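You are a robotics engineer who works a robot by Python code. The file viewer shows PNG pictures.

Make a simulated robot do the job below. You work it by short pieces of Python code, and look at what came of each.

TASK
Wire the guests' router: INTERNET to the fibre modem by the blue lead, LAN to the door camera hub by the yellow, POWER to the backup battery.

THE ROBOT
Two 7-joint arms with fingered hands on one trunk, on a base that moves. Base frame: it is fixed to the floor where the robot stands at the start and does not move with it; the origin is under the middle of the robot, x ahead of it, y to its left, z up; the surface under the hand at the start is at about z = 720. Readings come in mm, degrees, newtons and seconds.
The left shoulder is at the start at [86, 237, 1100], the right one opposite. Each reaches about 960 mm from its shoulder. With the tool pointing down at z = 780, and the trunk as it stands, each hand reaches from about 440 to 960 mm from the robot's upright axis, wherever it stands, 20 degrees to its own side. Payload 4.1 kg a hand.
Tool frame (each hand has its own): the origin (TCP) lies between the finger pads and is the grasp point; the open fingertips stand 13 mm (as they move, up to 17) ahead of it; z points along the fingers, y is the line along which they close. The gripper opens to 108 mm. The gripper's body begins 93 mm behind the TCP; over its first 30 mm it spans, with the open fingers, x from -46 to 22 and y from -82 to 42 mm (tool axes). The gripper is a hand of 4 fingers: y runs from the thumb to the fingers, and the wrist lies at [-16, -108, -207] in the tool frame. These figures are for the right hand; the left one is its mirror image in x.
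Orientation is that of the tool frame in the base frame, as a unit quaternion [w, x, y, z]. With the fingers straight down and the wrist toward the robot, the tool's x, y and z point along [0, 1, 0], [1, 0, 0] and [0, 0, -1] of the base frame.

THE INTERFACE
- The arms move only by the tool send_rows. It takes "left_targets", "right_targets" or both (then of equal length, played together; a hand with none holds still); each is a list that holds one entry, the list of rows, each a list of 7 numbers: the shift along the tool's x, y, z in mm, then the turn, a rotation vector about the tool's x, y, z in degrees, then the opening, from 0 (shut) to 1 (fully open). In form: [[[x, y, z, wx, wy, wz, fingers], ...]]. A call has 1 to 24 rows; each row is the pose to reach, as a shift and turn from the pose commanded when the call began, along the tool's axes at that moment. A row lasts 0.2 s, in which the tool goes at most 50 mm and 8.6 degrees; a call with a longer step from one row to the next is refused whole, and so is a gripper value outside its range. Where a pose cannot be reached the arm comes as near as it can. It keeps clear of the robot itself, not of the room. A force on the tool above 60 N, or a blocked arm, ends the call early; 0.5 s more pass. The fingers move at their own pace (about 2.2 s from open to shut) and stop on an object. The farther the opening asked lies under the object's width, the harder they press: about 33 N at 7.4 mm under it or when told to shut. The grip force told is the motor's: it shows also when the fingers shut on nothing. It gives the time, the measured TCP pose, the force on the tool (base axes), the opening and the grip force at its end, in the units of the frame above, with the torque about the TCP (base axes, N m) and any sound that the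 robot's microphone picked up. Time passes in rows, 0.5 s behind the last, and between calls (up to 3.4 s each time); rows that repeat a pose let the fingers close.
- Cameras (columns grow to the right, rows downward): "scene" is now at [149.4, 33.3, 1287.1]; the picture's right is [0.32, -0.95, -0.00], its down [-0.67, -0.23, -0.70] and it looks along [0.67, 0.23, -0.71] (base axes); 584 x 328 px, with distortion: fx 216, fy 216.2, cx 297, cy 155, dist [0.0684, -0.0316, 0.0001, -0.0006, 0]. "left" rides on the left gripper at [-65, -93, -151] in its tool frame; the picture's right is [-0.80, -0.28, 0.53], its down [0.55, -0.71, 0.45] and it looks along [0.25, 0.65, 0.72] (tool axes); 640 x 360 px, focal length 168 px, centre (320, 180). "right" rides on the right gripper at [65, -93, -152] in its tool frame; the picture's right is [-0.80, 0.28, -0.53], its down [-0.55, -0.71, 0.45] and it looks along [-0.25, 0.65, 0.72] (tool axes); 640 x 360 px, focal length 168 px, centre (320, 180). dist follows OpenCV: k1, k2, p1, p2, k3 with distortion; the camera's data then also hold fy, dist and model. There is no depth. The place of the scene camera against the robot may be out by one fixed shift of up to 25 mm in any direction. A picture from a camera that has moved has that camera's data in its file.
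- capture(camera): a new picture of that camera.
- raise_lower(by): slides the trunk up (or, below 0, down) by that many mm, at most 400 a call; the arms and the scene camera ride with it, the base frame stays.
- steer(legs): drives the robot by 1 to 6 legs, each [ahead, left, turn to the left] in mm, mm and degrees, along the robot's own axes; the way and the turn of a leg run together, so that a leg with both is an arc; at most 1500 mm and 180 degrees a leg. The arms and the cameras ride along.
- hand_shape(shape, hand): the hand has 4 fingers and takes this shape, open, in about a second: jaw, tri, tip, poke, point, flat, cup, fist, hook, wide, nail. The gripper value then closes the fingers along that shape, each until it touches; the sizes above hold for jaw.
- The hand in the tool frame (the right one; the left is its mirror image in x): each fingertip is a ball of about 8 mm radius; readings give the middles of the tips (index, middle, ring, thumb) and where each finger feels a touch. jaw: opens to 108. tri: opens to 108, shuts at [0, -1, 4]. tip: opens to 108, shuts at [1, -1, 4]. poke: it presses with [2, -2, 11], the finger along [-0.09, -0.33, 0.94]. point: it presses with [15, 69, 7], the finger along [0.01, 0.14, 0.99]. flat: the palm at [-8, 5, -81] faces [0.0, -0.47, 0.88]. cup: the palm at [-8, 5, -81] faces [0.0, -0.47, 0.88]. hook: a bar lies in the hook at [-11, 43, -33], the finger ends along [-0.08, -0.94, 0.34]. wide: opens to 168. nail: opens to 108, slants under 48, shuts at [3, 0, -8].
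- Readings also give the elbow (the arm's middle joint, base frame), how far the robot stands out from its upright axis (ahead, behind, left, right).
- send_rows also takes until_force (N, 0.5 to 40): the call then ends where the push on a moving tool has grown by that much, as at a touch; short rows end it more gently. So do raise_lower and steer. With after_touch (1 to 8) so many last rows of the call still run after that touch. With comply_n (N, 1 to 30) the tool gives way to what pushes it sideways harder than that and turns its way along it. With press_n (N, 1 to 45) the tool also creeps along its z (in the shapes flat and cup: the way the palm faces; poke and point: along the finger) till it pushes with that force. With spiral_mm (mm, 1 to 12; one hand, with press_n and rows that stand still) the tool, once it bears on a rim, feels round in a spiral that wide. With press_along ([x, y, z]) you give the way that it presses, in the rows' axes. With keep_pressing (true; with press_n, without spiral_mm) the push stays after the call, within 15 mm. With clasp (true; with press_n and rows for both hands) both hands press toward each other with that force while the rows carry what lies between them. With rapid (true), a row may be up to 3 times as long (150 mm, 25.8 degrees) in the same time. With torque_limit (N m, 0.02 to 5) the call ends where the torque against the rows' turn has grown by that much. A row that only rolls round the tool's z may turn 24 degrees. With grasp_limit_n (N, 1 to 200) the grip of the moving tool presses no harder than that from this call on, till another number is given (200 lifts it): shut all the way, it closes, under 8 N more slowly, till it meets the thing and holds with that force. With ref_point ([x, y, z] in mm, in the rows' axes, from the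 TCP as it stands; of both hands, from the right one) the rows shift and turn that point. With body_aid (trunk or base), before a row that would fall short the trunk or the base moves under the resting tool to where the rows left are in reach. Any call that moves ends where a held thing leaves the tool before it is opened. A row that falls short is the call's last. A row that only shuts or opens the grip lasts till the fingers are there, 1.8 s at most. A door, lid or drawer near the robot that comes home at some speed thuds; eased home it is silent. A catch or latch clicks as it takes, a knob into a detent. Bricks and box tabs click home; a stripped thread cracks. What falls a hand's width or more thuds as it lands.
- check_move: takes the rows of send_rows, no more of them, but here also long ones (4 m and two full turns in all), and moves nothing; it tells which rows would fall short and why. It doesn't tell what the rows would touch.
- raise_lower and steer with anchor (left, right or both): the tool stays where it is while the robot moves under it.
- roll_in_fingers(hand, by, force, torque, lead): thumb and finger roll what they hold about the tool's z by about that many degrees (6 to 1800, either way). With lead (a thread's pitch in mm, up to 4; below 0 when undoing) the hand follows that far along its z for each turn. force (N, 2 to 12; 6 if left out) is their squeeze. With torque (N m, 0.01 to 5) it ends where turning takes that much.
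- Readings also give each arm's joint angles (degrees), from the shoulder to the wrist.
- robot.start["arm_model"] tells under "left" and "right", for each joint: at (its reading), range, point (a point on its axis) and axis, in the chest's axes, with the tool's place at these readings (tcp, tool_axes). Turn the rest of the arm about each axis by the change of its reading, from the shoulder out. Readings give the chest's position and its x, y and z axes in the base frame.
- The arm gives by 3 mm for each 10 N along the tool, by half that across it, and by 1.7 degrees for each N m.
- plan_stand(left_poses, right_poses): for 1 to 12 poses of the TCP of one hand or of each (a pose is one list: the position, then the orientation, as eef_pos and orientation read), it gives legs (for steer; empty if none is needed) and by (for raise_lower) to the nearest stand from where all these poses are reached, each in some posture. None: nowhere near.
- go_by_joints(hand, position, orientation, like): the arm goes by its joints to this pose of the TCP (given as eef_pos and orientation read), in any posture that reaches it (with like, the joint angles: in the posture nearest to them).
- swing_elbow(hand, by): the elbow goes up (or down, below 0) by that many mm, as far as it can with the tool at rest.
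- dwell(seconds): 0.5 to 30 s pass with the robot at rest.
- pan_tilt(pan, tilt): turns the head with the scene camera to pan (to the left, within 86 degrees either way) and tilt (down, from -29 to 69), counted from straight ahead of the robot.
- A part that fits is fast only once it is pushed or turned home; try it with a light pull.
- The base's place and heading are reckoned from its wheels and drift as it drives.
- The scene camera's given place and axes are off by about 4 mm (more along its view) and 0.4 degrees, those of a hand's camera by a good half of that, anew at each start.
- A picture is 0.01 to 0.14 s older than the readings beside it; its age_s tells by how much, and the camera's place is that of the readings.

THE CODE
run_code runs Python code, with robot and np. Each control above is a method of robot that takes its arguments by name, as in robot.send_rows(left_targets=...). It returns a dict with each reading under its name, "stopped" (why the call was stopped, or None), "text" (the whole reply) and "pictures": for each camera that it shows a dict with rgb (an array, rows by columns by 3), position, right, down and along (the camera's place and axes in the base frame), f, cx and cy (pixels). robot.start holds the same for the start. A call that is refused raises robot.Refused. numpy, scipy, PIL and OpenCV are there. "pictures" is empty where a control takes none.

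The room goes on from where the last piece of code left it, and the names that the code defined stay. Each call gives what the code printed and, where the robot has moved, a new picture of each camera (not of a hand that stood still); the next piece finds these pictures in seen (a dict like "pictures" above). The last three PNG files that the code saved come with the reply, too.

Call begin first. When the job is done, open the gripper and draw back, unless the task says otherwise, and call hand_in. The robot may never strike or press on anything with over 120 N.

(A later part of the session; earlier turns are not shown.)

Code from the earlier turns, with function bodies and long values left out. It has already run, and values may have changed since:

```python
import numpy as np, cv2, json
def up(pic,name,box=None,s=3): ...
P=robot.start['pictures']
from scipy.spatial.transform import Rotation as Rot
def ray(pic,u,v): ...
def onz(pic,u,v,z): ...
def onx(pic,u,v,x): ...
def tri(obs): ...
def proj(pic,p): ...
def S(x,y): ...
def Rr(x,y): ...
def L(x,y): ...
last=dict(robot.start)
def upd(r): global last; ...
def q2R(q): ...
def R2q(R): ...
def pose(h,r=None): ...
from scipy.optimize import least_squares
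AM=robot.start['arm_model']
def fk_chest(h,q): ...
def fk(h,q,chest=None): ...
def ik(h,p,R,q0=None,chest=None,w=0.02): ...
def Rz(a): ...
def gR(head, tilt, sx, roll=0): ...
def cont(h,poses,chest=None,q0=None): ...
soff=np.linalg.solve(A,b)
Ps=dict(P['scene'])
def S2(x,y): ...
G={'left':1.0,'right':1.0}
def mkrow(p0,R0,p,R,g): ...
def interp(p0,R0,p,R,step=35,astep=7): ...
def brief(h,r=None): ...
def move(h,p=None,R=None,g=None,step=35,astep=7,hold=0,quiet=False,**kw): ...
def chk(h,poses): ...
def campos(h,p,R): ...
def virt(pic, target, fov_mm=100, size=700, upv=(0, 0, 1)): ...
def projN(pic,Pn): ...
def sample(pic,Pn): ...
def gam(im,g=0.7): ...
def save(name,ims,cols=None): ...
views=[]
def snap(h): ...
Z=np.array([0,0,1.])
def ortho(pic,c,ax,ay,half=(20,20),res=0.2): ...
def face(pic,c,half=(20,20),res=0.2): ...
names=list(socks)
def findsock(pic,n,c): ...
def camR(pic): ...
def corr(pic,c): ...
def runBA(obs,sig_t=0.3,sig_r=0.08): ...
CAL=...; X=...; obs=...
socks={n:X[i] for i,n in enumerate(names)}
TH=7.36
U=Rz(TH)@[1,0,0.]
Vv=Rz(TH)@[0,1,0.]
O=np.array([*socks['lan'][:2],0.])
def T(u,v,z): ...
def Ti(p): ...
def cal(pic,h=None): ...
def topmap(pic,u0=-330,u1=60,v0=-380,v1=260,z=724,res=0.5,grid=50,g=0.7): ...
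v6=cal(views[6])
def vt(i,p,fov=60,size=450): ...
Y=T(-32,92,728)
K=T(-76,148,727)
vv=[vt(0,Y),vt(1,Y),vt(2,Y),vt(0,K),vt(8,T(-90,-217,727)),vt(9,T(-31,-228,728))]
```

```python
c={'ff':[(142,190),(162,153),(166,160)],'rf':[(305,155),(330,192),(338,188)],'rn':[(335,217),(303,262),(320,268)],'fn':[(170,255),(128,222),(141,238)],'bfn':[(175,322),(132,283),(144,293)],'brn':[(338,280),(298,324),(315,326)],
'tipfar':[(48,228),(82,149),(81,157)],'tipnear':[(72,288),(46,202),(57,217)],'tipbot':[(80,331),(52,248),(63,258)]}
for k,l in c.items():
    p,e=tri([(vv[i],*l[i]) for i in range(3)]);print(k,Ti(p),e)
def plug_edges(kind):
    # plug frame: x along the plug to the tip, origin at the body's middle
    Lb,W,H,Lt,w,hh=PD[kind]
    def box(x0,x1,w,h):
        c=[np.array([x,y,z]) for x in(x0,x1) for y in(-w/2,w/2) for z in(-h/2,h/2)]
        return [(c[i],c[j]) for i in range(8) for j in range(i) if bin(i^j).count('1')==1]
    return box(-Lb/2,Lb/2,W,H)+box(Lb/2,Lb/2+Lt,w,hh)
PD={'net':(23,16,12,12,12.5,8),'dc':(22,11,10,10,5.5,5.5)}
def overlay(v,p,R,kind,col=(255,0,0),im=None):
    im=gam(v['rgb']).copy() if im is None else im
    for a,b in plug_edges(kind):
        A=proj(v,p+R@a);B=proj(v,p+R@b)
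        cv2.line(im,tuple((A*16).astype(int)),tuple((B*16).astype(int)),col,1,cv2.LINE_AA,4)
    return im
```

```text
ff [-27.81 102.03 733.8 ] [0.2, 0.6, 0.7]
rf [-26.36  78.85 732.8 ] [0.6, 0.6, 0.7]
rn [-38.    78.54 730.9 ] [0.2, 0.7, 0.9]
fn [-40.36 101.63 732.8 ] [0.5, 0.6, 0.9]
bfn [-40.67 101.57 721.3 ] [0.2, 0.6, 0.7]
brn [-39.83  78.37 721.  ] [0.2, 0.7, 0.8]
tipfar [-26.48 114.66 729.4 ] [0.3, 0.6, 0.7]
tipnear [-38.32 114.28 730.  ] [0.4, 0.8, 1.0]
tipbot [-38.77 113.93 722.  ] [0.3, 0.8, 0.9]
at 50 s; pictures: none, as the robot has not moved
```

```python
SX={'left':1,'right':-1}
def HR(h,hd,t,roll=0): return gR(TH+hd,t,SX[h],roll)
def margin(h,q):
    rg=np.array(AM[h]['range']);return np.minimum(q-rg[:,0],rg[:,1]-q).min()
def bestik(h,p,R,chest=None,q0=None):
    rg=np.array(AM[h]['range']);mid=rg.mean(1);hw=(rg[:,1]-rg[:,0])/2
    q0=np.array(q0 if q0 is not None else last[h+'_joint angles'],float)
    def f(q):
        pp,RR,_=fk(h,q,chest)
        return np.r_[pp-p,Rot.from_matrix(RR@R.T).as_rotvec()*200,1.0*((q-mid)/hw)**4]
    s=least_squares(f,np.clip(q0,rg[:,0]+3.1,rg[:,1]-3.1),bounds=(rg[:,0]+3,rg[:,1]-3))
    return s.x,np.linalg.norm(s.fun[:3]),np.linalg.norm(s.fun[3:6])/200*57.3
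def show(h,n,p,R,chest=None,q0=None):
    q,e1,e2=bestik(h,p,R,chest,q0);pts_=fk(h,q,chest)[2]
    print(h,n,q.round(0),'err',round(e1,1),round(e2,1),'marg',round(margin(h,q)),'elb',Ti(pts_[3]).round(0),'wr',Ti(pts_[5]).round(0))
qR=[87,34,-80,90,-123,68,-108]
for t in (20,30):
  print('tilt',t)
  show('left','bluL',T(-223,90,730),HR('left',97,t))
  show('left','blkL',T(-76,148,730),HR('left',86,t))
  show('left','yelL',T(-32,92,730),HR('left',90,t))
  show('left','yelL2',T(-100,20,730),HR('left',70,t))
  for n in['modem','lan','pow']: show('left',n,socks[n]-12*U,HR('left',0,t))
  show('right','bluR',T(-181,-184,730),HR('right',-82,t),q0=qR)
  show('right','yelR',T(-31,-228,730),HR('right',-90,t),q0=qR)
  for n in['inet','hub','bat']: show('right',n,socks[n]-12*U,HR('right',0,t),q0=qR)
```

```text
tilt 20
left bluL [  62.   65. -103.  140.   22.  -98.  108.] err 0.0 0.0 marg 4 elb [-329.  339. 1052.] wr [-324.   22.  930.]
left blkL [ 50.  69. -79. 117.  23. -73.  75.] err 0.0 0.0 marg 27 elb [-368.  372. 1028.] wr [-188.  100.  930.]
left yelL [ 61.  60. -86. 108.  29. -76.  80.] err 0.0 0.0 marg 36 elb [-311.  313. 1033.] wr [-140.   36.  930.]
left yelL2 [ 54.  59. -83. 121.  20. -76.  70.] err 0.0 0.0 marg 23 elb [-325.  320. 1003.] wr [-221.    5.  930.]
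left modem [ 33.  61. -29.  90.  93. -61. -71.] err 0.0 0.0 marg 54 elb [-398.  368.  956.] wr [-67. 273. 943.]
left lan [ 45.  55. -49.  99.  80. -50. -47.] err 0.0 0.0 marg 45 elb [-340.  318.  964.] wr [-68. 108. 944.]
left pow [ 50.  50. -55.  99.  74. -48. -39.] err 0.0 0.0 marg 45 elb [-315.  286.  963.] wr [-68.  48. 944.]
right bluR [ 100.   17. -109.   98. -126.   72.  -86.] err 0.0 0.0 marg 38 elb [-285. -384. 1161.] wr [-296. -144.  930.]
right yelR [  93.   18. -105.   68. -120.   63. -108.] err 0.0 0.0 marg 41 elb [-283. -404. 1120.] wr [-139. -172.  930.]
right inet [ 103.  -19. -144.   25. -161.  -33.  -84.] err 0.0 0.0 marg 3 elb [-341. -180. 1087.] wr [-68. -48. 943.]
right hub [ 107.   11. -139.   60. -147.  -27. -119.] err 0.0 0.0 marg 8 elb [-290. -348. 1185.] wr [ -68. -278.  944.]
right bat [ 103.   25. -139.   64. -150.  -32. -128.] err 0.0 0.0 marg 8 elb [-293. -439. 1189.] wr [ -68. -408.  944.]
tilt 30
left bluL [  76.   57. -117.  138.   32. -102.  115.] err 0.0 0.0 marg 6 elb [-280.  280. 1089.] wr [-320.  -12.  917.]
left blkL [ 57.  65. -88. 116.  21. -82.  76.] err 0.0 0.0 marg 28 elb [-340.  348. 1036.] wr [-190.   66.  917.]
left yelL [ 67.  55. -95. 106.  30. -83.  80.] err 0.0 0.0 marg 32 elb [-286.  282. 1046.] wr [-140.    3.  917.]
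left yelL2 [ 60.  55. -92. 120.  17. -85.  72.] err 0.0 0.0 marg 24 elb [-300.  292. 1013.] wr [-232.  -27.  917.]
left modem [ 25.  60. -24.  97.  86. -54. -73.] err 0.0 0.0 marg 47 elb [-429.  378.  932.] wr [-101.  273.  931.]
left lan [ 40.  56. -49. 105.  66. -43. -43.] err 0.0 0.0 marg 39 elb [-361.  332.  949.] wr [-101.  108.  931.]
left pow [ 44.  51. -54. 104.  59. -44. -35.] err 0.0 0.0 marg 40 elb [-337.  298.  939.] wr [-102.   48.  931.]
right bluR [ 102.   10. -112.   93. -123.   77.  -89.] err 0.0 0.0 marg 33 elb [-287. -337. 1160.] wr [-301. -110.  917.]
right yelR [  94.   12. -108.   63. -120.   69. -112.] err 0.0 0.0 marg 35 elb [-282. -365. 1114.] wr [-139. -138.  917.]
right inet [ 109.  -16. -141.   40. -153.  -16.  -98.] err 0.0 0.0 marg 6 elb [-339. -182. 1126.] wr [-101.  -48.  931.]
right hub [ 105.   17. -132.   68. -141.  -13. -138.] err 0.0 0.0 marg 15 elb [-289. -384. 1187.] wr [-102. -278.  931.]
right bat [ 102.   31. -133.   72. -146.  -20. -144.] err 0.0 0.0 marg 14 elb [-301. -477. 1190.] wr [-102. -408.  931.]
at 50 s; pictures: none, as the robot has not moved
```

```python
qR=[45,55,-49,99,60,-50,-20]
c0=np.array(last['chest position'])
for d in [(0,0,0),(0,100,0),(0,150,0),(0,100,-50),(0,100,50)]:
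  ch=c0+d;t=27;print(d)
  show('left','bluL',T(-223,90,730),HR('left',97,t),ch)
  show('left','modem',socks['modem']-12*U,HR('left',0,t),ch)
  show('right','bluR',T(-181,-184,730),HR('right',-82,t),ch,q0=qR)
  for n in['inet','hub','bat']: show('right',n,socks[n]-12*U,HR('right',0,t),ch,q0=qR)
```

```text
(0, 0, 0)
left bluL [  72.   60. -114.  138.   28. -101.  113.] err 0.0 0.0 marg 6 elb [-293.  300. 1078.] wr [-321.   -2.  922.]
left modem [ 28.  61. -25.  95.  88. -56. -73.] err 0.0 0.0 marg 49 elb [-420.  376.  939.] wr [-91. 273. 935.]
right bluR [  90.   18. -113.  113.   42.  -88.  104.] err 0.0 0.0 marg 27 elb [-283. -413. 1098.] wr [-299. -120.  922.]
right inet [ 80.  -1. -84.  58.  71. -32. -25.] err 0.0 0.0 marg 22 elb [-304. -308. 1010.] wr [-91. -48. 935.]
right hub [ 60.  26. -63.  86.  65. -46. -41.] err 0.0 0.0 marg 49 elb [-344. -512.  944.] wr [ -92. -278.  936.]
right bat [ 54.  37. -55.  89.  76. -50. -56.] err 0.0 0.0 marg 55 elb [-385. -588.  943.] wr [ -92. -408.  936.]
(0, 100, 0)
left bluL [  88.   40. -122.  136.   46.  -98.  131.] err 0.0 0.0 marg 8 elb [-218.  256. 1122.] wr [-321.   -2.  922.]
left modem [ 35.  61. -41. 104.  77. -47. -54.] err 0.0 0.0 marg 40 elb [-379.  461.  954.] wr [-91. 273. 935.]
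right bluR [  81.   33. -110.  123.   30.  -91.   97.] err 0.0 0.0 marg 21 elb [-299. -428. 1069.] wr [-299. -120.  922.]
right inet [ 69.  14. -75.  78.  59. -40. -25.] err 0.0 0.0 marg 37 elb [-298. -320.  968.] wr [-91. -48. 935.]
right hub [ 55.  36. -58.  92.  71. -48. -49.] err 0.0 0.0 marg 52 elb [-368. -482.  942.] wr [ -92. -278.  936.]
right bat [ 49.  45. -46.  89.  84. -54. -68.] err 0.0 0.0 marg 55 elb [-411. -534.  941.] wr [ -92. -408.  936.]
(0, 150, 0)
left bluL [  93.   31. -122.  133.   54.  -96.  135.] err 0.0 0.0 marg 11 elb [-204.  237. 1138.] wr [-321.   -2.  922.]
left modem [ 39.  59. -48. 107.  70. -44. -44.] err 0.0 0.0 marg 37 elb [-353.  495.  956.] wr [-91. 273. 935.]
right bluR [  74.   42. -106.  126.   23.  -92.   91.] err 0.0 0.0 marg 18 elb [-326. -436. 1046.] wr [-299. -120.  922.]
right inet [ 64.  19. -70.  84.  58. -44. -29.] err 0.0 0.0 marg 42 elb [-307. -315.  950.] wr [-91. -48. 935.]
right hub [ 52.  41. -55.  94.  76. -49. -55.] err 0.0 0.0 marg 50 elb [-382. -462.  943.] wr [ -92. -278.  936.]
right bat [ 46.  47. -42.  87.  88. -57. -74.] err 0.0 0.0 marg 57 elb [-423. -501.  940.] wr [ -92. -408.  936.]
(0, 100, -50)
left bluL [  96.   42. -122.  141.   52.  -96.  131.] err 0.0 0.0 marg 3 elb [-223.  252. 1129.] wr [-321.   -2.  922.]
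left modem [ 38.  64. -40. 108.  80. -49. -51.] err 0.0 0.0 marg 36 elb [-373.  471.  933.] wr [-91. 273. 935.]
right bluR [  90.   35. -111.  127.   37.  -90.   99.] err 0.0 0.0 marg 17 elb [-296. -423. 1079.] wr [-299. -120.  922.]
right inet [ 73.  16. -73.  82.  61. -44. -23.] err 0.0 0.0 marg 39 elb [-289. -329.  947.] wr [-91. -48. 935.]
right hub [ 59.  40. -58.  96.  74. -50. -46.] err 0.0 0.0 marg 48 elb [-359. -494.  926.] wr [ -92. -278.  936.]
right bat [ 52.  48. -47.  93.  86. -56. -64.] err 0.0 0.0 marg 51 elb [-406. -547.  922.] wr [ -92. -408.  936.]
(0, 100, 50)
left bluL [  1.  -6. -29. 112. -48. -97.  20.] err 0.0 0.0 marg 17 elb [-585.  128.  765.] wr [-321.   -2.  922.]
left modem [ 32.  56. -41. 100.  75. -45. -58.] err 0.0 0.0 marg 44 elb [-385.  448.  973.] wr [-91. 273. 935.]
right bluR [  71.   32. -107.  116.   23.  -92.   93.] err 0.0 0.0 marg 23 elb [-316. -434. 1053.] wr [-299. -120.  922.]
right inet [ 66.  11. -77.  72.  58. -36. -28.] err 0.0 0.0 marg 34 elb [-308. -308.  994.] wr [-91. -48. 935.]
right hub [ 51.  33. -57.  88.  70. -47. -54.] err 0.0 0.0 marg 56 elb [-378. -467.  960.] wr [ -92. -278.  936.]
right bat [ 45.  41. -45.  84.  82. -53. -73.] err 0.0 0.0 marg 60 elb [-417. -518.  961.] wr [ -92. -408.  936.]
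at 50 s; pictures: none, as the robot has not moved
```

```python
PR=cal(P['right'],'right')
up(P['scene'],'a.png',(400,90,584,260),5);up(P['right'],'b.png',(240,160,440,360),4)
p,e=tri([(Ps,487,222),(PR,331,309)]);print('post',p,Ti(p),e)
p,e=tri([(Ps,426,129),(cal(P['left'],'left'),521,50)]);print('shelf corner',p,Ti(p),e)
up(views[13],'c.png',(250,220,450,360),5)
```

```text
post [ 508.2 -287.2  822. ] [-260.23 -491.29  822.  ] [0.6, 0.6]
shelf corner [ 854.9 -200.9  795.9] [  94.67 -450.11  795.9 ] [0.2, 0.2]
at 50 s; pictures: a.png, b.png, c.png
```

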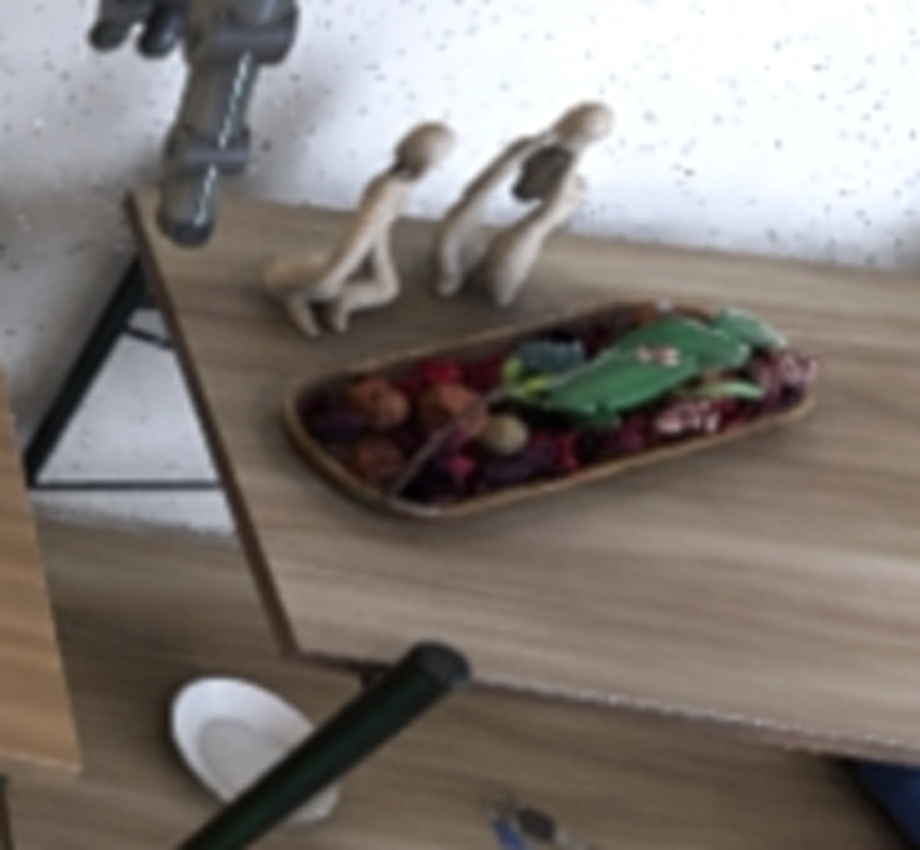

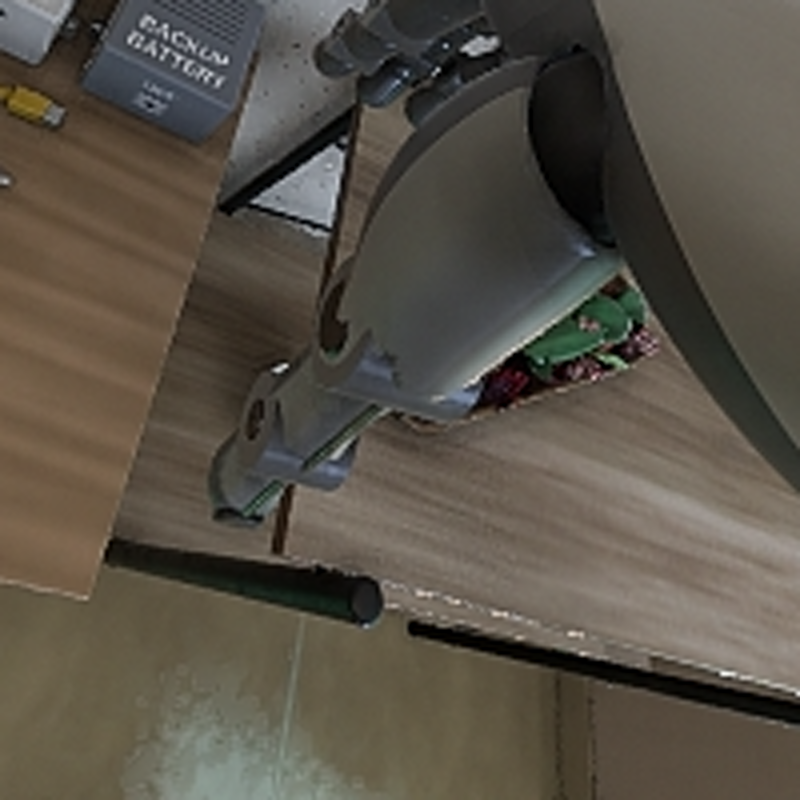

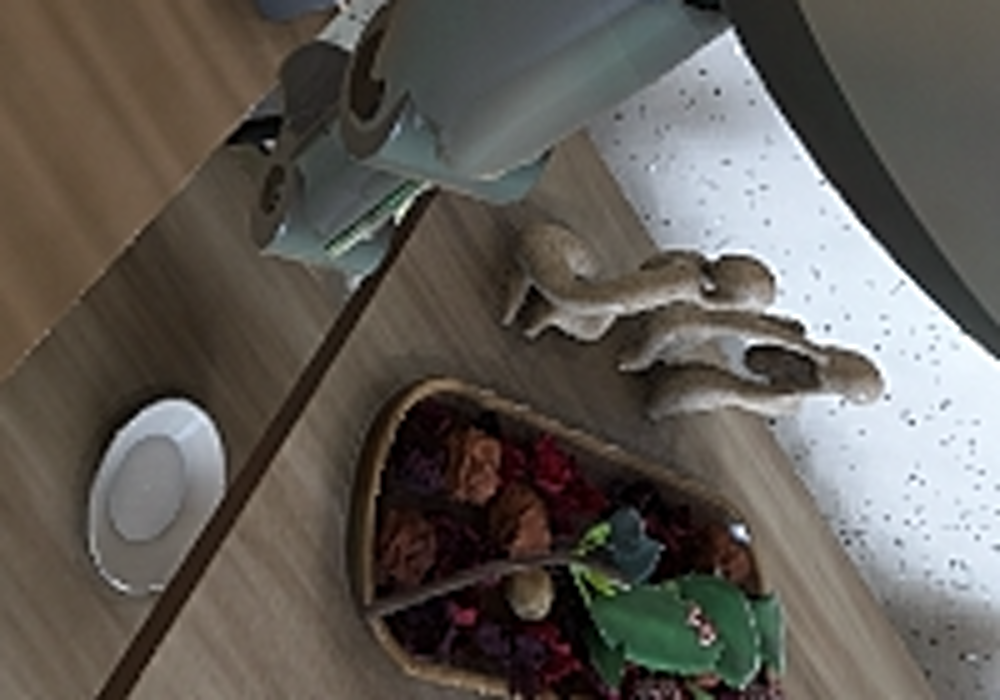

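```python
p=np.array([540,-120,1090.]);R=gR(-60,10,-1)
move('right',p,R)
q,e1,e2=bestik('right',p,R,q0=[48,79,-11,127,78,-97,51]);print(q,e1,e2)
q0=np.array(last['right_joint angles'])
for s in np.linspace(0,1,7): print(fk('right',q0+(q-q0)*s)[0])
```

```text
right pos [539.3, -119.2, 1090.6] F [-0.7, -0.1, -0.2] M [0.01, 0.0, 0.01] w 37.3 gf 0.0 q [142, 65, -123, 113, -78, 44, -144] elb [265, -420, 1409] stop=None ["right joints allow a turn about the tool's z of: [340.0, -20.0]"]
   err [-0.7  0.8  0.6] 0.4
[106.69  70.57 -77.44 135.51  79.91 -71.68  60.74] 0.004319485186270472 0.001336268719477164
[ 535.59 -119.79 1093.12]
[ 466.15   33.56 1156.7 ]
[ 474.03   92.45 1278.4 ]
[ 548.58   60.35 1340.54]
[ 613.83   -9.77 1296.31]
[ 610.65  -72.87 1190.35]
[ 540. -120. 1090.]
at 51 s; pictures: scene, right
```

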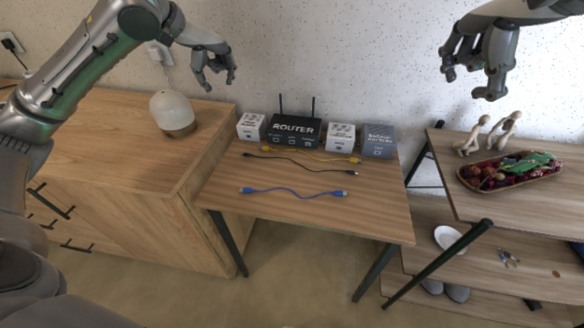

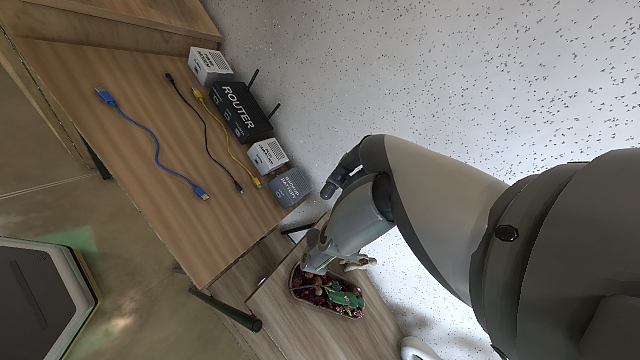

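```python
p=np.array([590,-100,1060.]);R=gR(-10,20,-1)
q,e1,e2=bestik('right',p,R,q0=[60,55,-50,110,65,-50,-20]);print(q,e1,e2)
q0=np.array(last['right_joint angles'])
for s in np.linspace(0,1,7): print(fk('right',q0+(q-q0)*s)[0])
try:
    r=upd(robot.go_by_joints(hand='right',position=p.tolist(),orientation=R2q(R),like=q.tolist()));brief('right')
except robot.Refused as e: print(e)
```

```text
[ 84.51  66.14 -57.61 124.74  90.03 -60.49  -4.41] 0.001196126597421475 0.0003479590503068836
[ 535.59 -119.79 1093.12]
[ 467.84   35.7  1149.58]
[ 477.46  100.33 1272.64]
[ 565.46   72.08 1345.67]
[ 657.63    0.1  1303.69]
[ 673.06  -62.97 1179.36]
[ 590. -100. 1060.]
right pos [590.6, -98.8, 1059.7] F [0.1, 0.5, 0.2] M [0.01, -0.01, 0.01] w 37.3 gf 0.0 q [84, 66, -56, 125, 90, -61, -4] elb [362, -496, 1183] stop=None
at 55 s; pictures: scene, right
```

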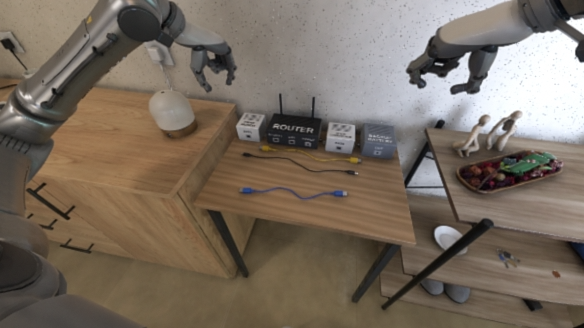

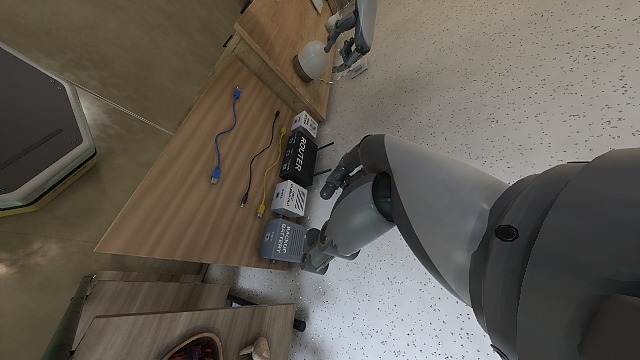

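```python
def grip(h,g,n=2,**kw):
    G[h]=g
    r=upd(robot.send_rows(**{h+'_targets':[[[0,0,0,0,0,0,g]]*n]},**kw));return r
move('right',T(-150,-30,830),HR('right',-70,27))
move('left',T(-130,130,860),HR('left',10,30))
tiles=[];tiles2=[]
for sh in ['nail','tip']:
    upd(robot.hand_shape(shape=sh,hand='right'))
    for g in [0.4,0.3,0.15,0.0]:
        r=grip('right',g);print(sh,g,r['right_width'],r['right_fingertips'],r['right_finger_force'])
        if g in(0.3,0.15):
            pr=cal(robot.capture(camera='right')['pictures']['right'],'right');pl=cal(robot.capture(camera='left')['pictures']['left'],'left')
            p,R=pose('right')
            tiles.append(gam(virt(pr,p,110,400,-R[:,2])['rgb']));tiles2.append(gam(virt(pl,p,110,400,-R[:,2])['rgb']))
grip('right',0.35)
save('a.png',tiles+tiles2,4)
```

```text
right pos [556.8, 184.1, 829.5] F [0.4, 0.1, -0.2] M [-0.01, -0.01, 0.0] w 37.3 gf 0.1 q [82, 4, -85, 97, 37, -100, 72] elb [455, -135, 1034] stop=None ["right joints allow a turn about the tool's z of: [70.0, -130.0]"]
   err [-1.6 -0.3 -0.5] 0.3
left pos [558.0, 346.8, 858.9] F [0.5, -0.5, 0.1] M [-0.02, 0.0, 0.03] w 39.5 gf 0.1 q [11, 64, -6, 133, 67, -65, -36] elb [155, 580, 932] stop=None ["left joints allow a turn about the tool's z of: [130.0, -70.0]"]
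   err [ 0.2  1.1 -1.1] 0.4
nail 0.4 42.7 [[0.1, 28.4, -8.0], [-9.4, -5.0, -50.9], [-27.0, -7.3, -60.1], [0.0, -30.0, -8.5]] 0.1
nail 0.3 32.6 [[1.2, 24.2, -7.5], [-9.4, -5.0, -50.9], [-26.7, -8.1, -59.1], [0.1, -24.6, -8.7]] 0.1
nail 0.15 14.6 [[1.1, 15.9, -6.8], [-9.0, -4.0, -51.3], [-26.8, -7.3, -59.6], [1.4, -16.6, -9.0]] 0.0
nail 0.0 0.2 [[3.7, 3.8, -7.9], [-8.7, -4.6, -55.8], [-26.8, -7.7, -63.3], [2.9, -3.8, -9.9]] 32.3
tip 0.4 43.8 [[-0.1, 29.1, 3.9], [-9.2, -3.6, -50.8], [-26.9, -7.3, -60.7], [-3.2, -29.3, 2.8]] 0.0
tip 0.3 31.8 [[-0.3, 23.5, 4.3], [-9.2, -3.6, -50.8], [-27.4, -8.1, -59.1], [-0.5, -23.5, 2.9]] 0.2
tip 0.15 15.6 [[0.9, 16.8, 4.9], [-9.2, -3.6, -50.8], [-27.4, -8.1, -59.1], [1.0, -17.0, 3.6]] 0.1
tip 0.0 0.0 [[1.5, 2.3, 4.3], [-8.7, -4.0, -53.7], [-27.2, -7.9, -61.8], [1.4, -6.2, 3.5]] 32.8
at 75 s; pictures: scene, right, left, a.png
```

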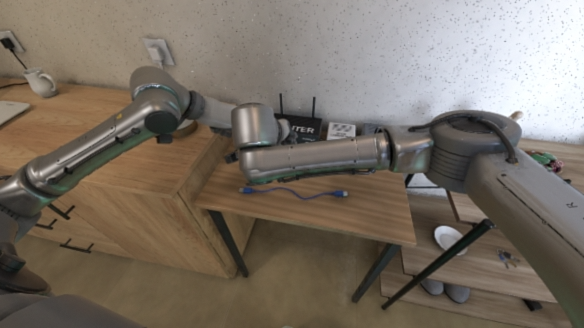

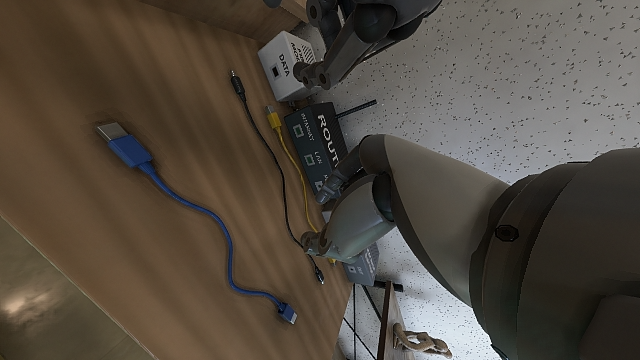

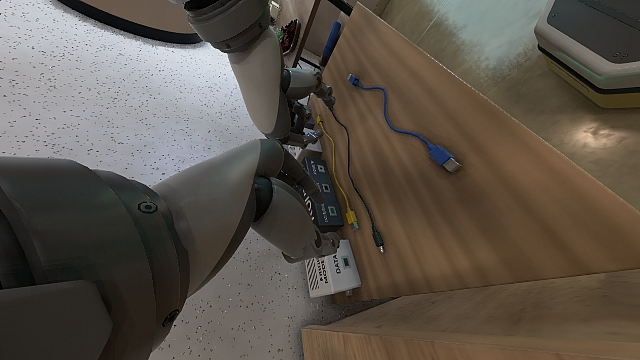

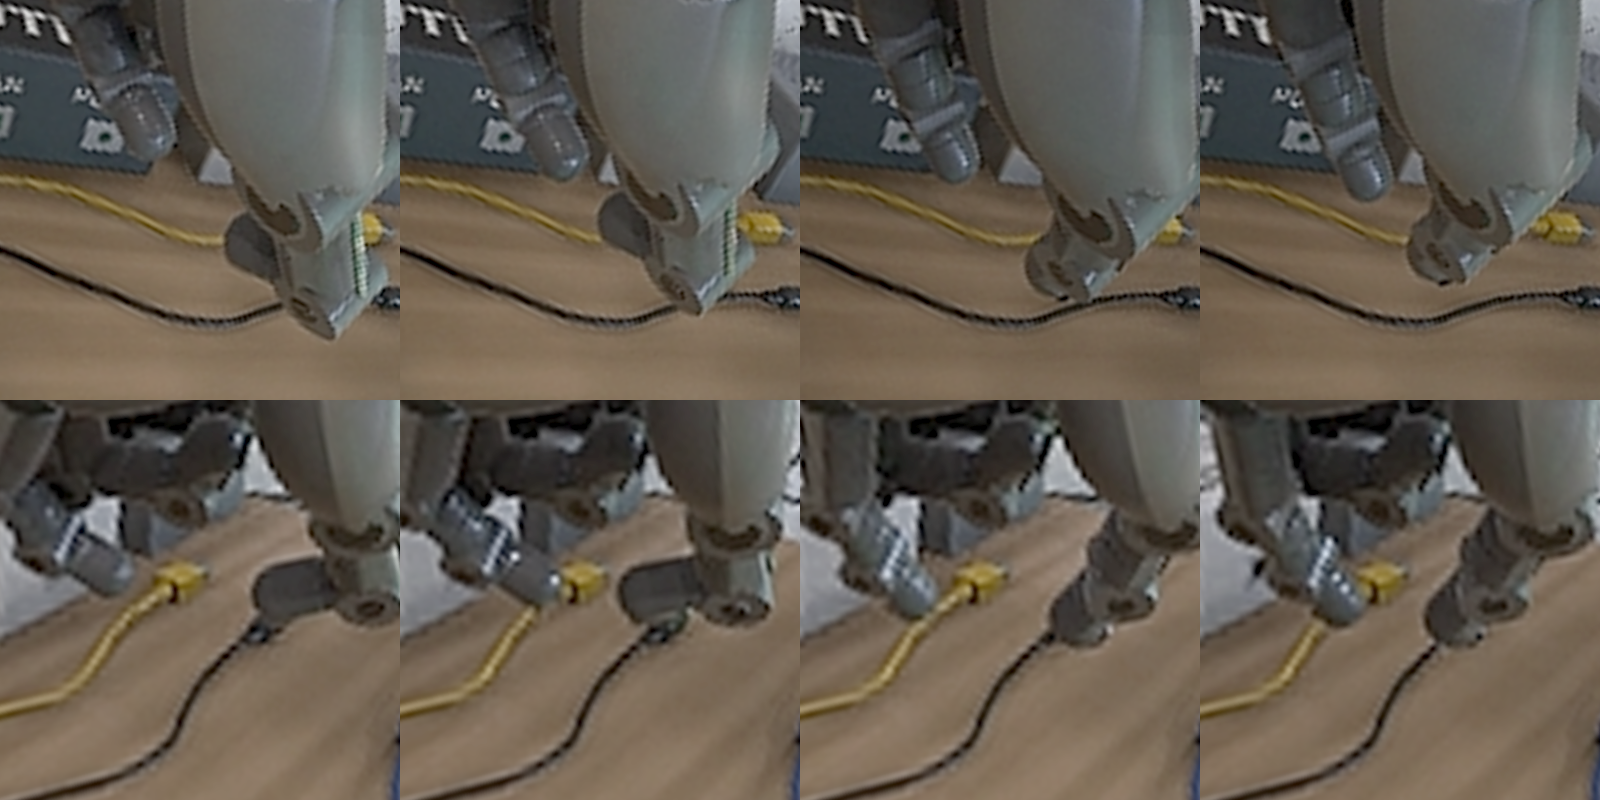

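```python
move('right',T(-130,-100,850),HR('right',-30,27))
grip('left',0.2)
move('left',T(-120,140,800),HR('left',0,27),until_force=5)
move('left',T(-60,160,770),HR('left',0,27),until_force=5)
```

```text
right pos [588.2, 115.7, 848.5] F [0.6, 0.6, 0.6] M [0.01, -0.03, 0.04] w 35.6 gf 0.0 q [82, 29, -87, 115, 33, -65, 42] elb [467, -296, 1074] stop=None ["right joints allow a turn about the tool's z of: [70.0, -210.0]"]
   err [ 1.  -1.8 -1.5] 0.2
left pos [566.8, 356.1, 801.0] F [0.0, -0.1, -0.1] M [-0.01, 0.01, -0.04] w 20.0 gf 0.1 q [11, 62, -8, 123, 80, -63, -56] elb [157, 574, 925] stop=None ["left joints allow a turn about the tool's z of: [210.0, -130.0]"]
   err [ 0.4 -0.7  1. ] 0.2
left pos [622.6, 384.6, 769.5] F [-0.5, -0.4, -0.3] M [0.0, -0.02, 0.03] w 20.0 gf 0.0 q [18, 59, -13, 108, 82, -63, -66] elb [192, 555, 913] stop=None ["left joints allow a turn about the tool's z of: [210.0, -130.0]"]
   err [-0.7  0.2 -0.5] 0.1
at 84 s; pictures: scene, right, left
```

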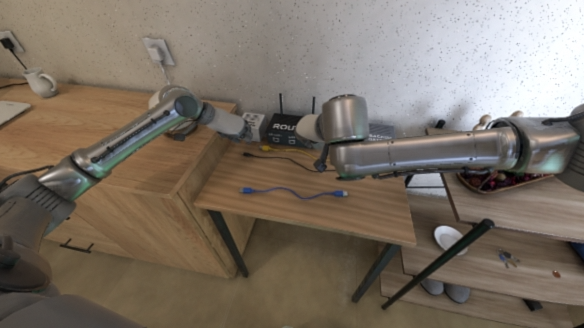

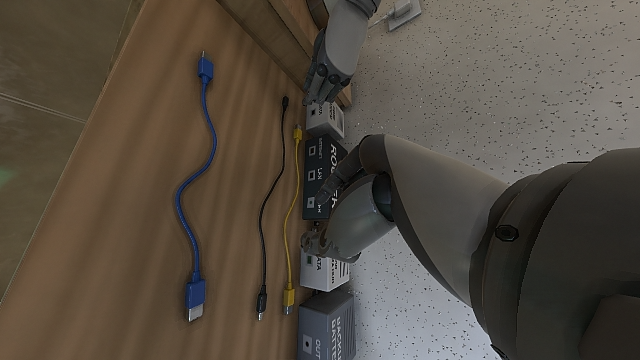

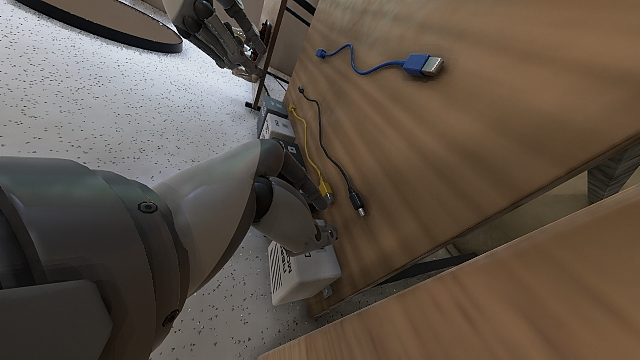

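```python
def scn():
    c=robot.capture(camera='scene')['pictures']['scene'];c=dict(c);c['position']=np.array(c['position'])+soff;return c
def cap(h): 
    pic=dict(robot.capture(camera=h)['pictures'][h]);pic['hand']=h;return cal(pic,h)
move('right',T(-130,-20,950),HR('right',20,45))
pr=cap('right');ps=scn()
W=fk('left',last['left_joint angles'])[2][5];print(Ti(W))
save('a.png',[gam(virt(pr,T(-110,280,880),400,700)['rgb']),gam(virt(ps,T(-110,280,880),400,700)['rgb'])])
```

```text
right pos [575.3, 197.0, 951.6] F [-0.4, 0.5, 0.8] M [-0.01, -0.02, 0.0] w 35.6 gf 0.1 q [97, 34, -93, 113, 43, -24, 2] elb [463, -297, 1179] stop=None ["right joints allow a turn about the tool's z of: [120.0, -30.0]"]
   err [-1.7  0.1  1.6] 0.4
[-143.12  267.87  965.01]
at 87 s; pictures: scene, right, a.png
```

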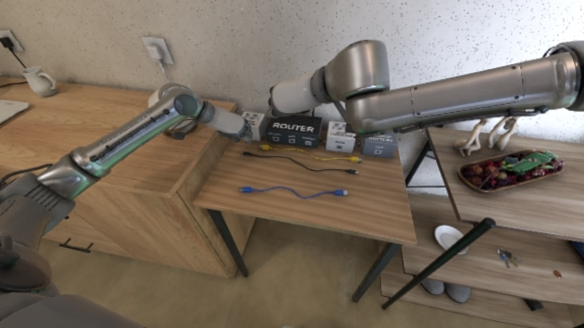

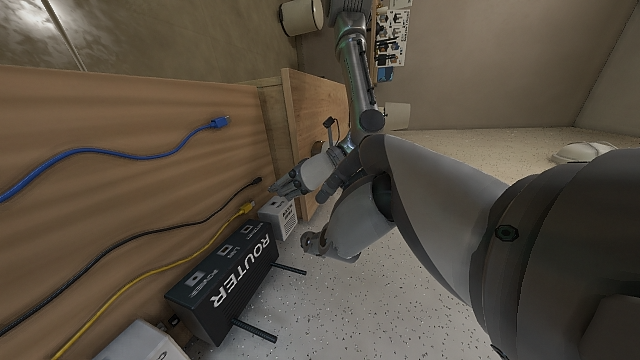

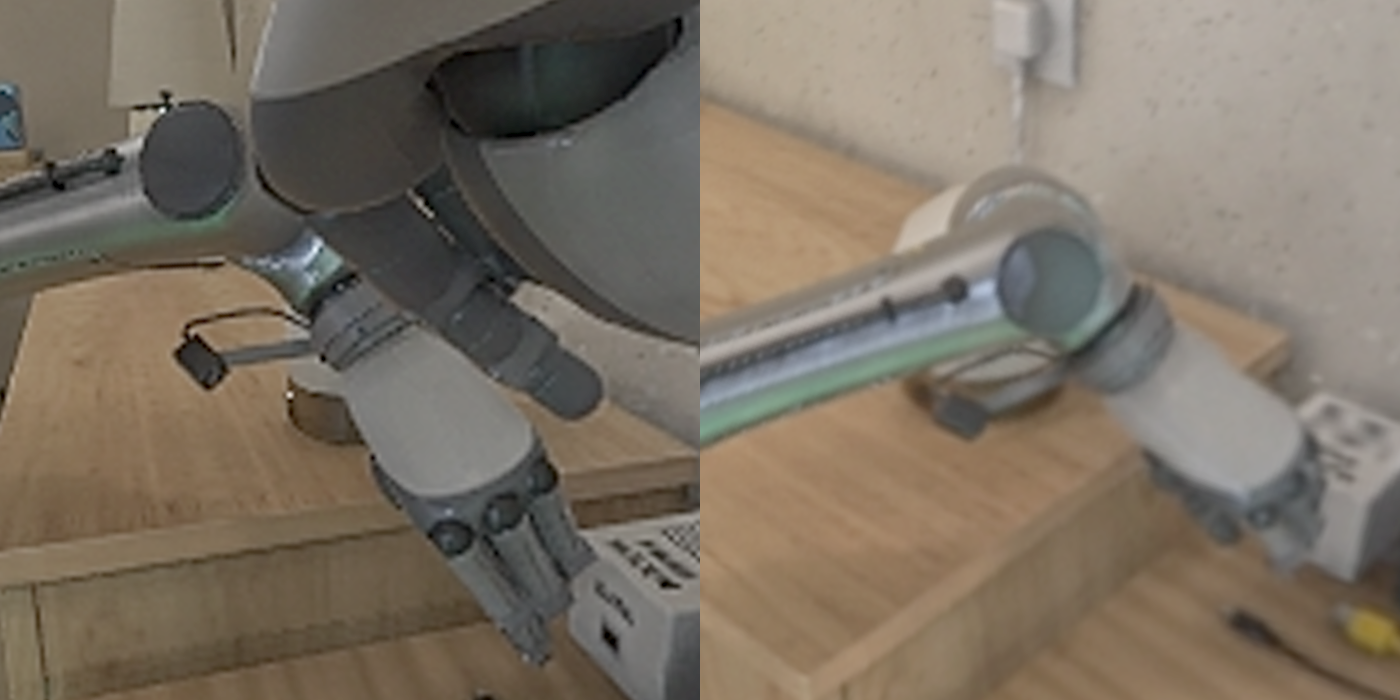

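```python
def axes(h,q=None):
    q=q if q is not None else last[h+'_joint angles']
    m=AM[h];Rm=np.eye(3);out=[]
    C=np.array(last['chest axes']).T
    for i in range(7):
        a=np.array(m['axis'][i]);a=a/np.linalg.norm(a);out.append(C@Rm@a)
        Rm=Rm@Rot.from_rotvec(a*np.radians(q[i]-m['at'][i])).as_matrix()
    return np.array(out)
def wrist(h):
    p,R=pose(h);return p+R@np.array([16*SX[h],-108,-207.])
Wr=wrist('right');ax=axes('right')[5];print(Wr,fk('right',last['right_joint angles'])[2][4:],ax)
v=virt(ps,Wr,300,900);im=gam(v['rgb']).copy()
for s in range(-80,81,20):
    c=proj(v,Wr+s*ax);cv2.circle(im,tuple(c.astype(int)),3,(255,0,0),-1);cv2.putText(im,str(s),tuple(c.astype(int)+5),0,0.5,(255,255,0))
e1=np.cross(ax,Z);e1/=np.linalg.norm(e1);e2=np.cross(ax,e1)
for s in(-40,40):
  for a in np.linspace(0,6.28,60):
    c=proj(v,Wr+s*ax+42*(e1*np.cos(a)+e2*np.sin(a)));cv2.circle(im,tuple(c.astype(int)),1,(0,255,0),-1)
save('a.png',im)
print(axes('left')[5]@np.c_[U,Vv,Z],Ti(wrist('left')))
```

```text
[ 504.67   38.09 1108.21] [[ 484.82 -193.81 1142.4 ]
 [ 500.87   37.33 1111.06]
 [ 513.35   81.19 1080.31]] [0.6  0.34 0.73]
[-0.62 -0.73  0.29] [-140.23  267.29  961.86]
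at 87 s; pictures: a.png
```

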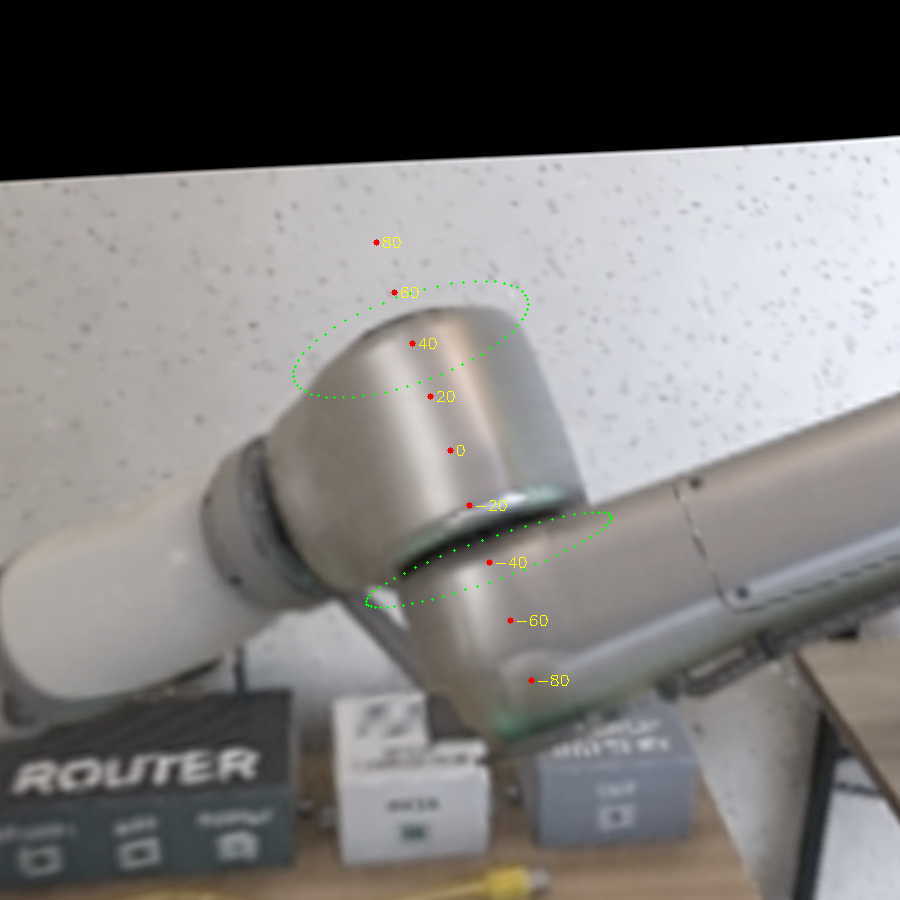

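```python
def drawdiff(pic,prof,c=(-68,374)):
    v=virt(pic,T(c[0],c[1],870),220,600);im=gam(v['rgb']).copy()
    for z,rad in prof:
        for a in np.linspace(0,6.28,70):
            cc=proj(v,T(c[0]+rad*np.cos(a),c[1]+rad*np.sin(a),z));cv2.circle(im,tuple(cc.astype(int)),1,(255,0,0),-1)
    return im
prof=[(800,54),(830,56),(860,55),(890,49),(910,40),(925,27),(934,8)]
save('a.png',[drawdiff(Ps,prof),drawdiff(v6,prof),drawdiff(cal(P['left'],'left'),prof)])
```

```text
at 87 s; pictures: a.png
```

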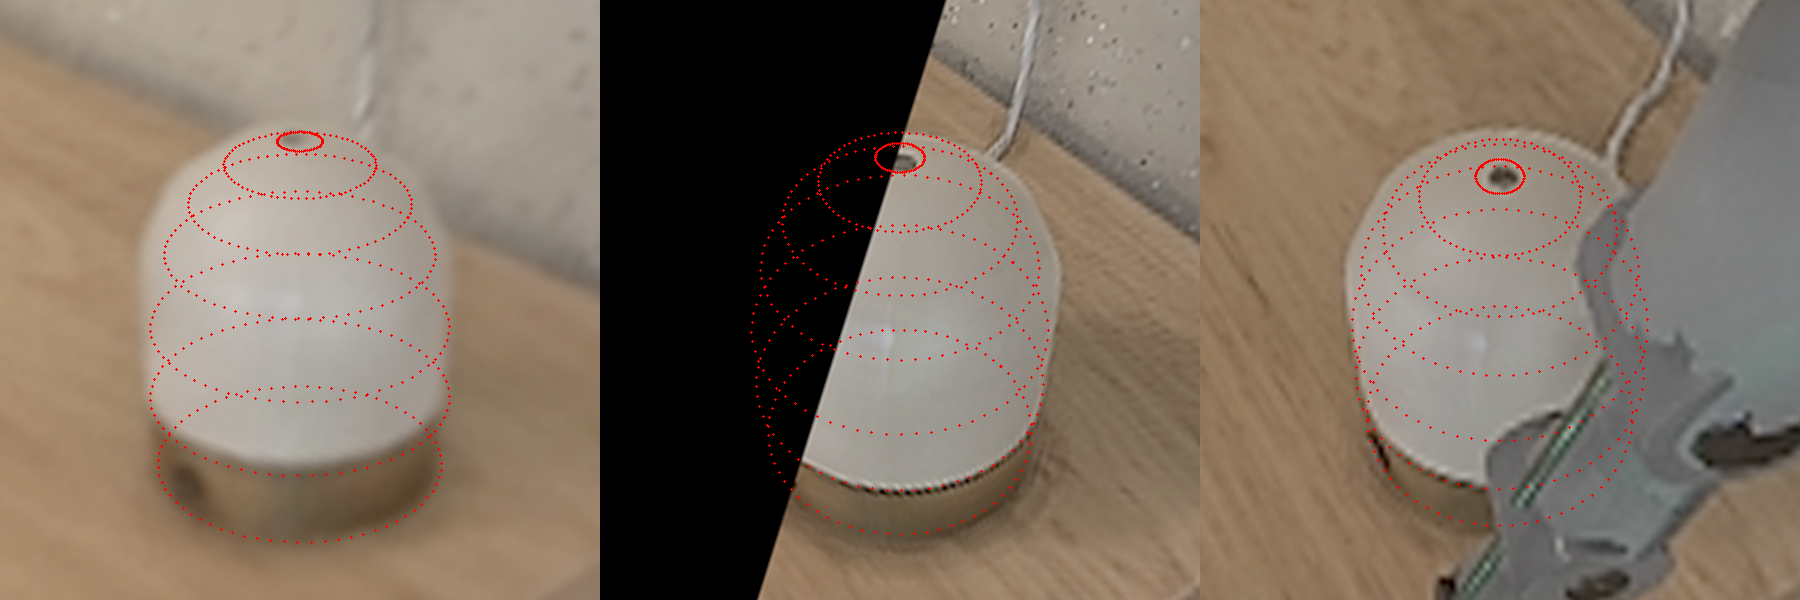

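```python
def sidemap(pic,v,u0=-130,u1=30,z0=715,z1=860,res=0.2,grid=10,g=0.7):
    us=np.arange(u0,u1,res);zs=np.arange(z1,z0,-res);uu,zz=np.meshgrid(us,zs)
    im=gam(sample(pic,O+uu[...,None]*U+v*Vv+zz[...,None]*Z),g).copy();ov=im.copy()
    for u in np.arange(np.ceil(u0/grid)*grid,u1,grid):
        x=int(round((u-u0)/res));cv2.line(ov,(x,0),(x,im.shape[0]),(255,255,255),1)
        for I in(im,ov): cv2.putText(I,f'{u:.0f}',(x+2,12),0,0.4,(255,255,0))
    for z in np.arange(np.ceil(z0/grid)*grid,z1,grid):
        y=int(round((z1-z)/res));cv2.line(ov,(0,y),(im.shape[1],y),(255,255,255),1)
        for I in(im,ov): cv2.putText(I,f'{z:.0f}',(2,y-2),0,0.4,(255,255,0))
    return cv2.addWeighted(im,0.8,ov,0.2,0)
move('right',T(-5,-10,840),HR('right',-25,30))
pr=cap('right');print(Ti(pr['position']))
p,R=pose('left');print([Ti(p+R@np.array(t)) for t in last['left_fingertips']])
save('a.png',sidemap(pr,140))
```

```text
right pos [701.3, 222.9, 840.4] F [-0.4, 0.1, 0.0] M [0.0, -0.01, 0.01] w 35.6 gf 0.0 q [88, 12, -89, 80, 44, -47, 26] elb [470, -174, 1083] stop=None ["right joints allow a turn about the tool's z of: [100.0, -60.0]"]
   err [1.6 0.1 0.4] 0.1
[-160.2   -36.61  938.64]
[array([-57.77, 142.58, 765.  ]), array([-74.38, 164.25, 818.26]), array([-64.41, 168.03, 834.89]), array([-59.12, 179.37, 767.11])]
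at 90 s; pictures: scene, right, a.png
```

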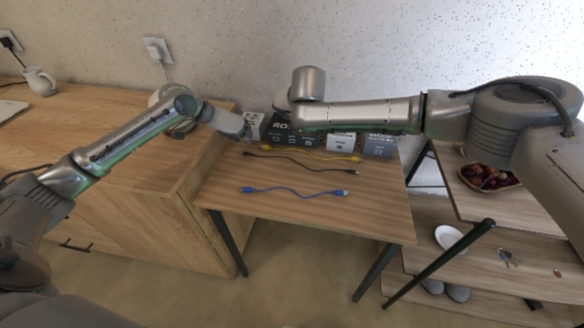

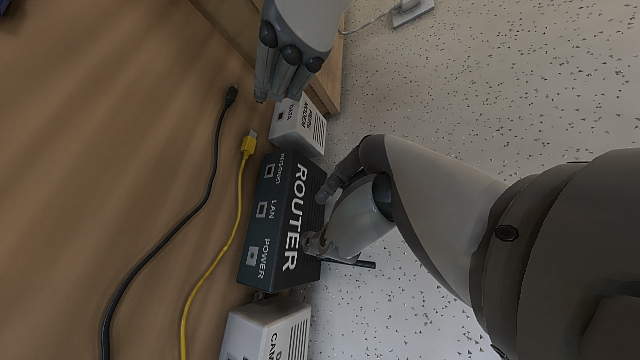

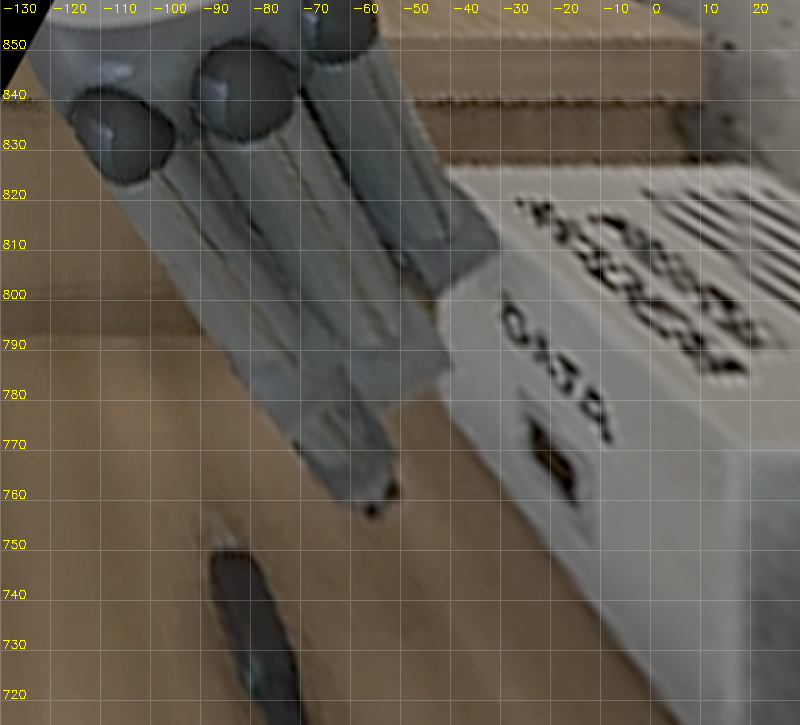

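```python
pA=pr
move('right',T(30,60,870),HR('right',5,45),step=25)
pB=cap('right');print(Ti(pB['position']))
vA=virt(pA,T(-50,135,795),120,700);vB=virt(pB,T(-50,135,795),120,700)
save('a.png',[gam(vA['rgb']),gam(vB['rgb'])])
```

```text
right pos [724.6, 297.1, 869.1] F [0.7, 0.7, -0.4] M [-0.03, 0.0, -0.01] w 35.6 gf 0.1 q [93, 8, -96, 69, 52, -20, -4] elb [465, -142, 1102] stop=None ["right joints allow a turn about the tool's z of: [70.0, 0.0]"]
   err [-0.8  0.4 -0.9] 0.3
[-112.25  -42.59  930.82]
at 92 s; pictures: scene, right, a.png
```

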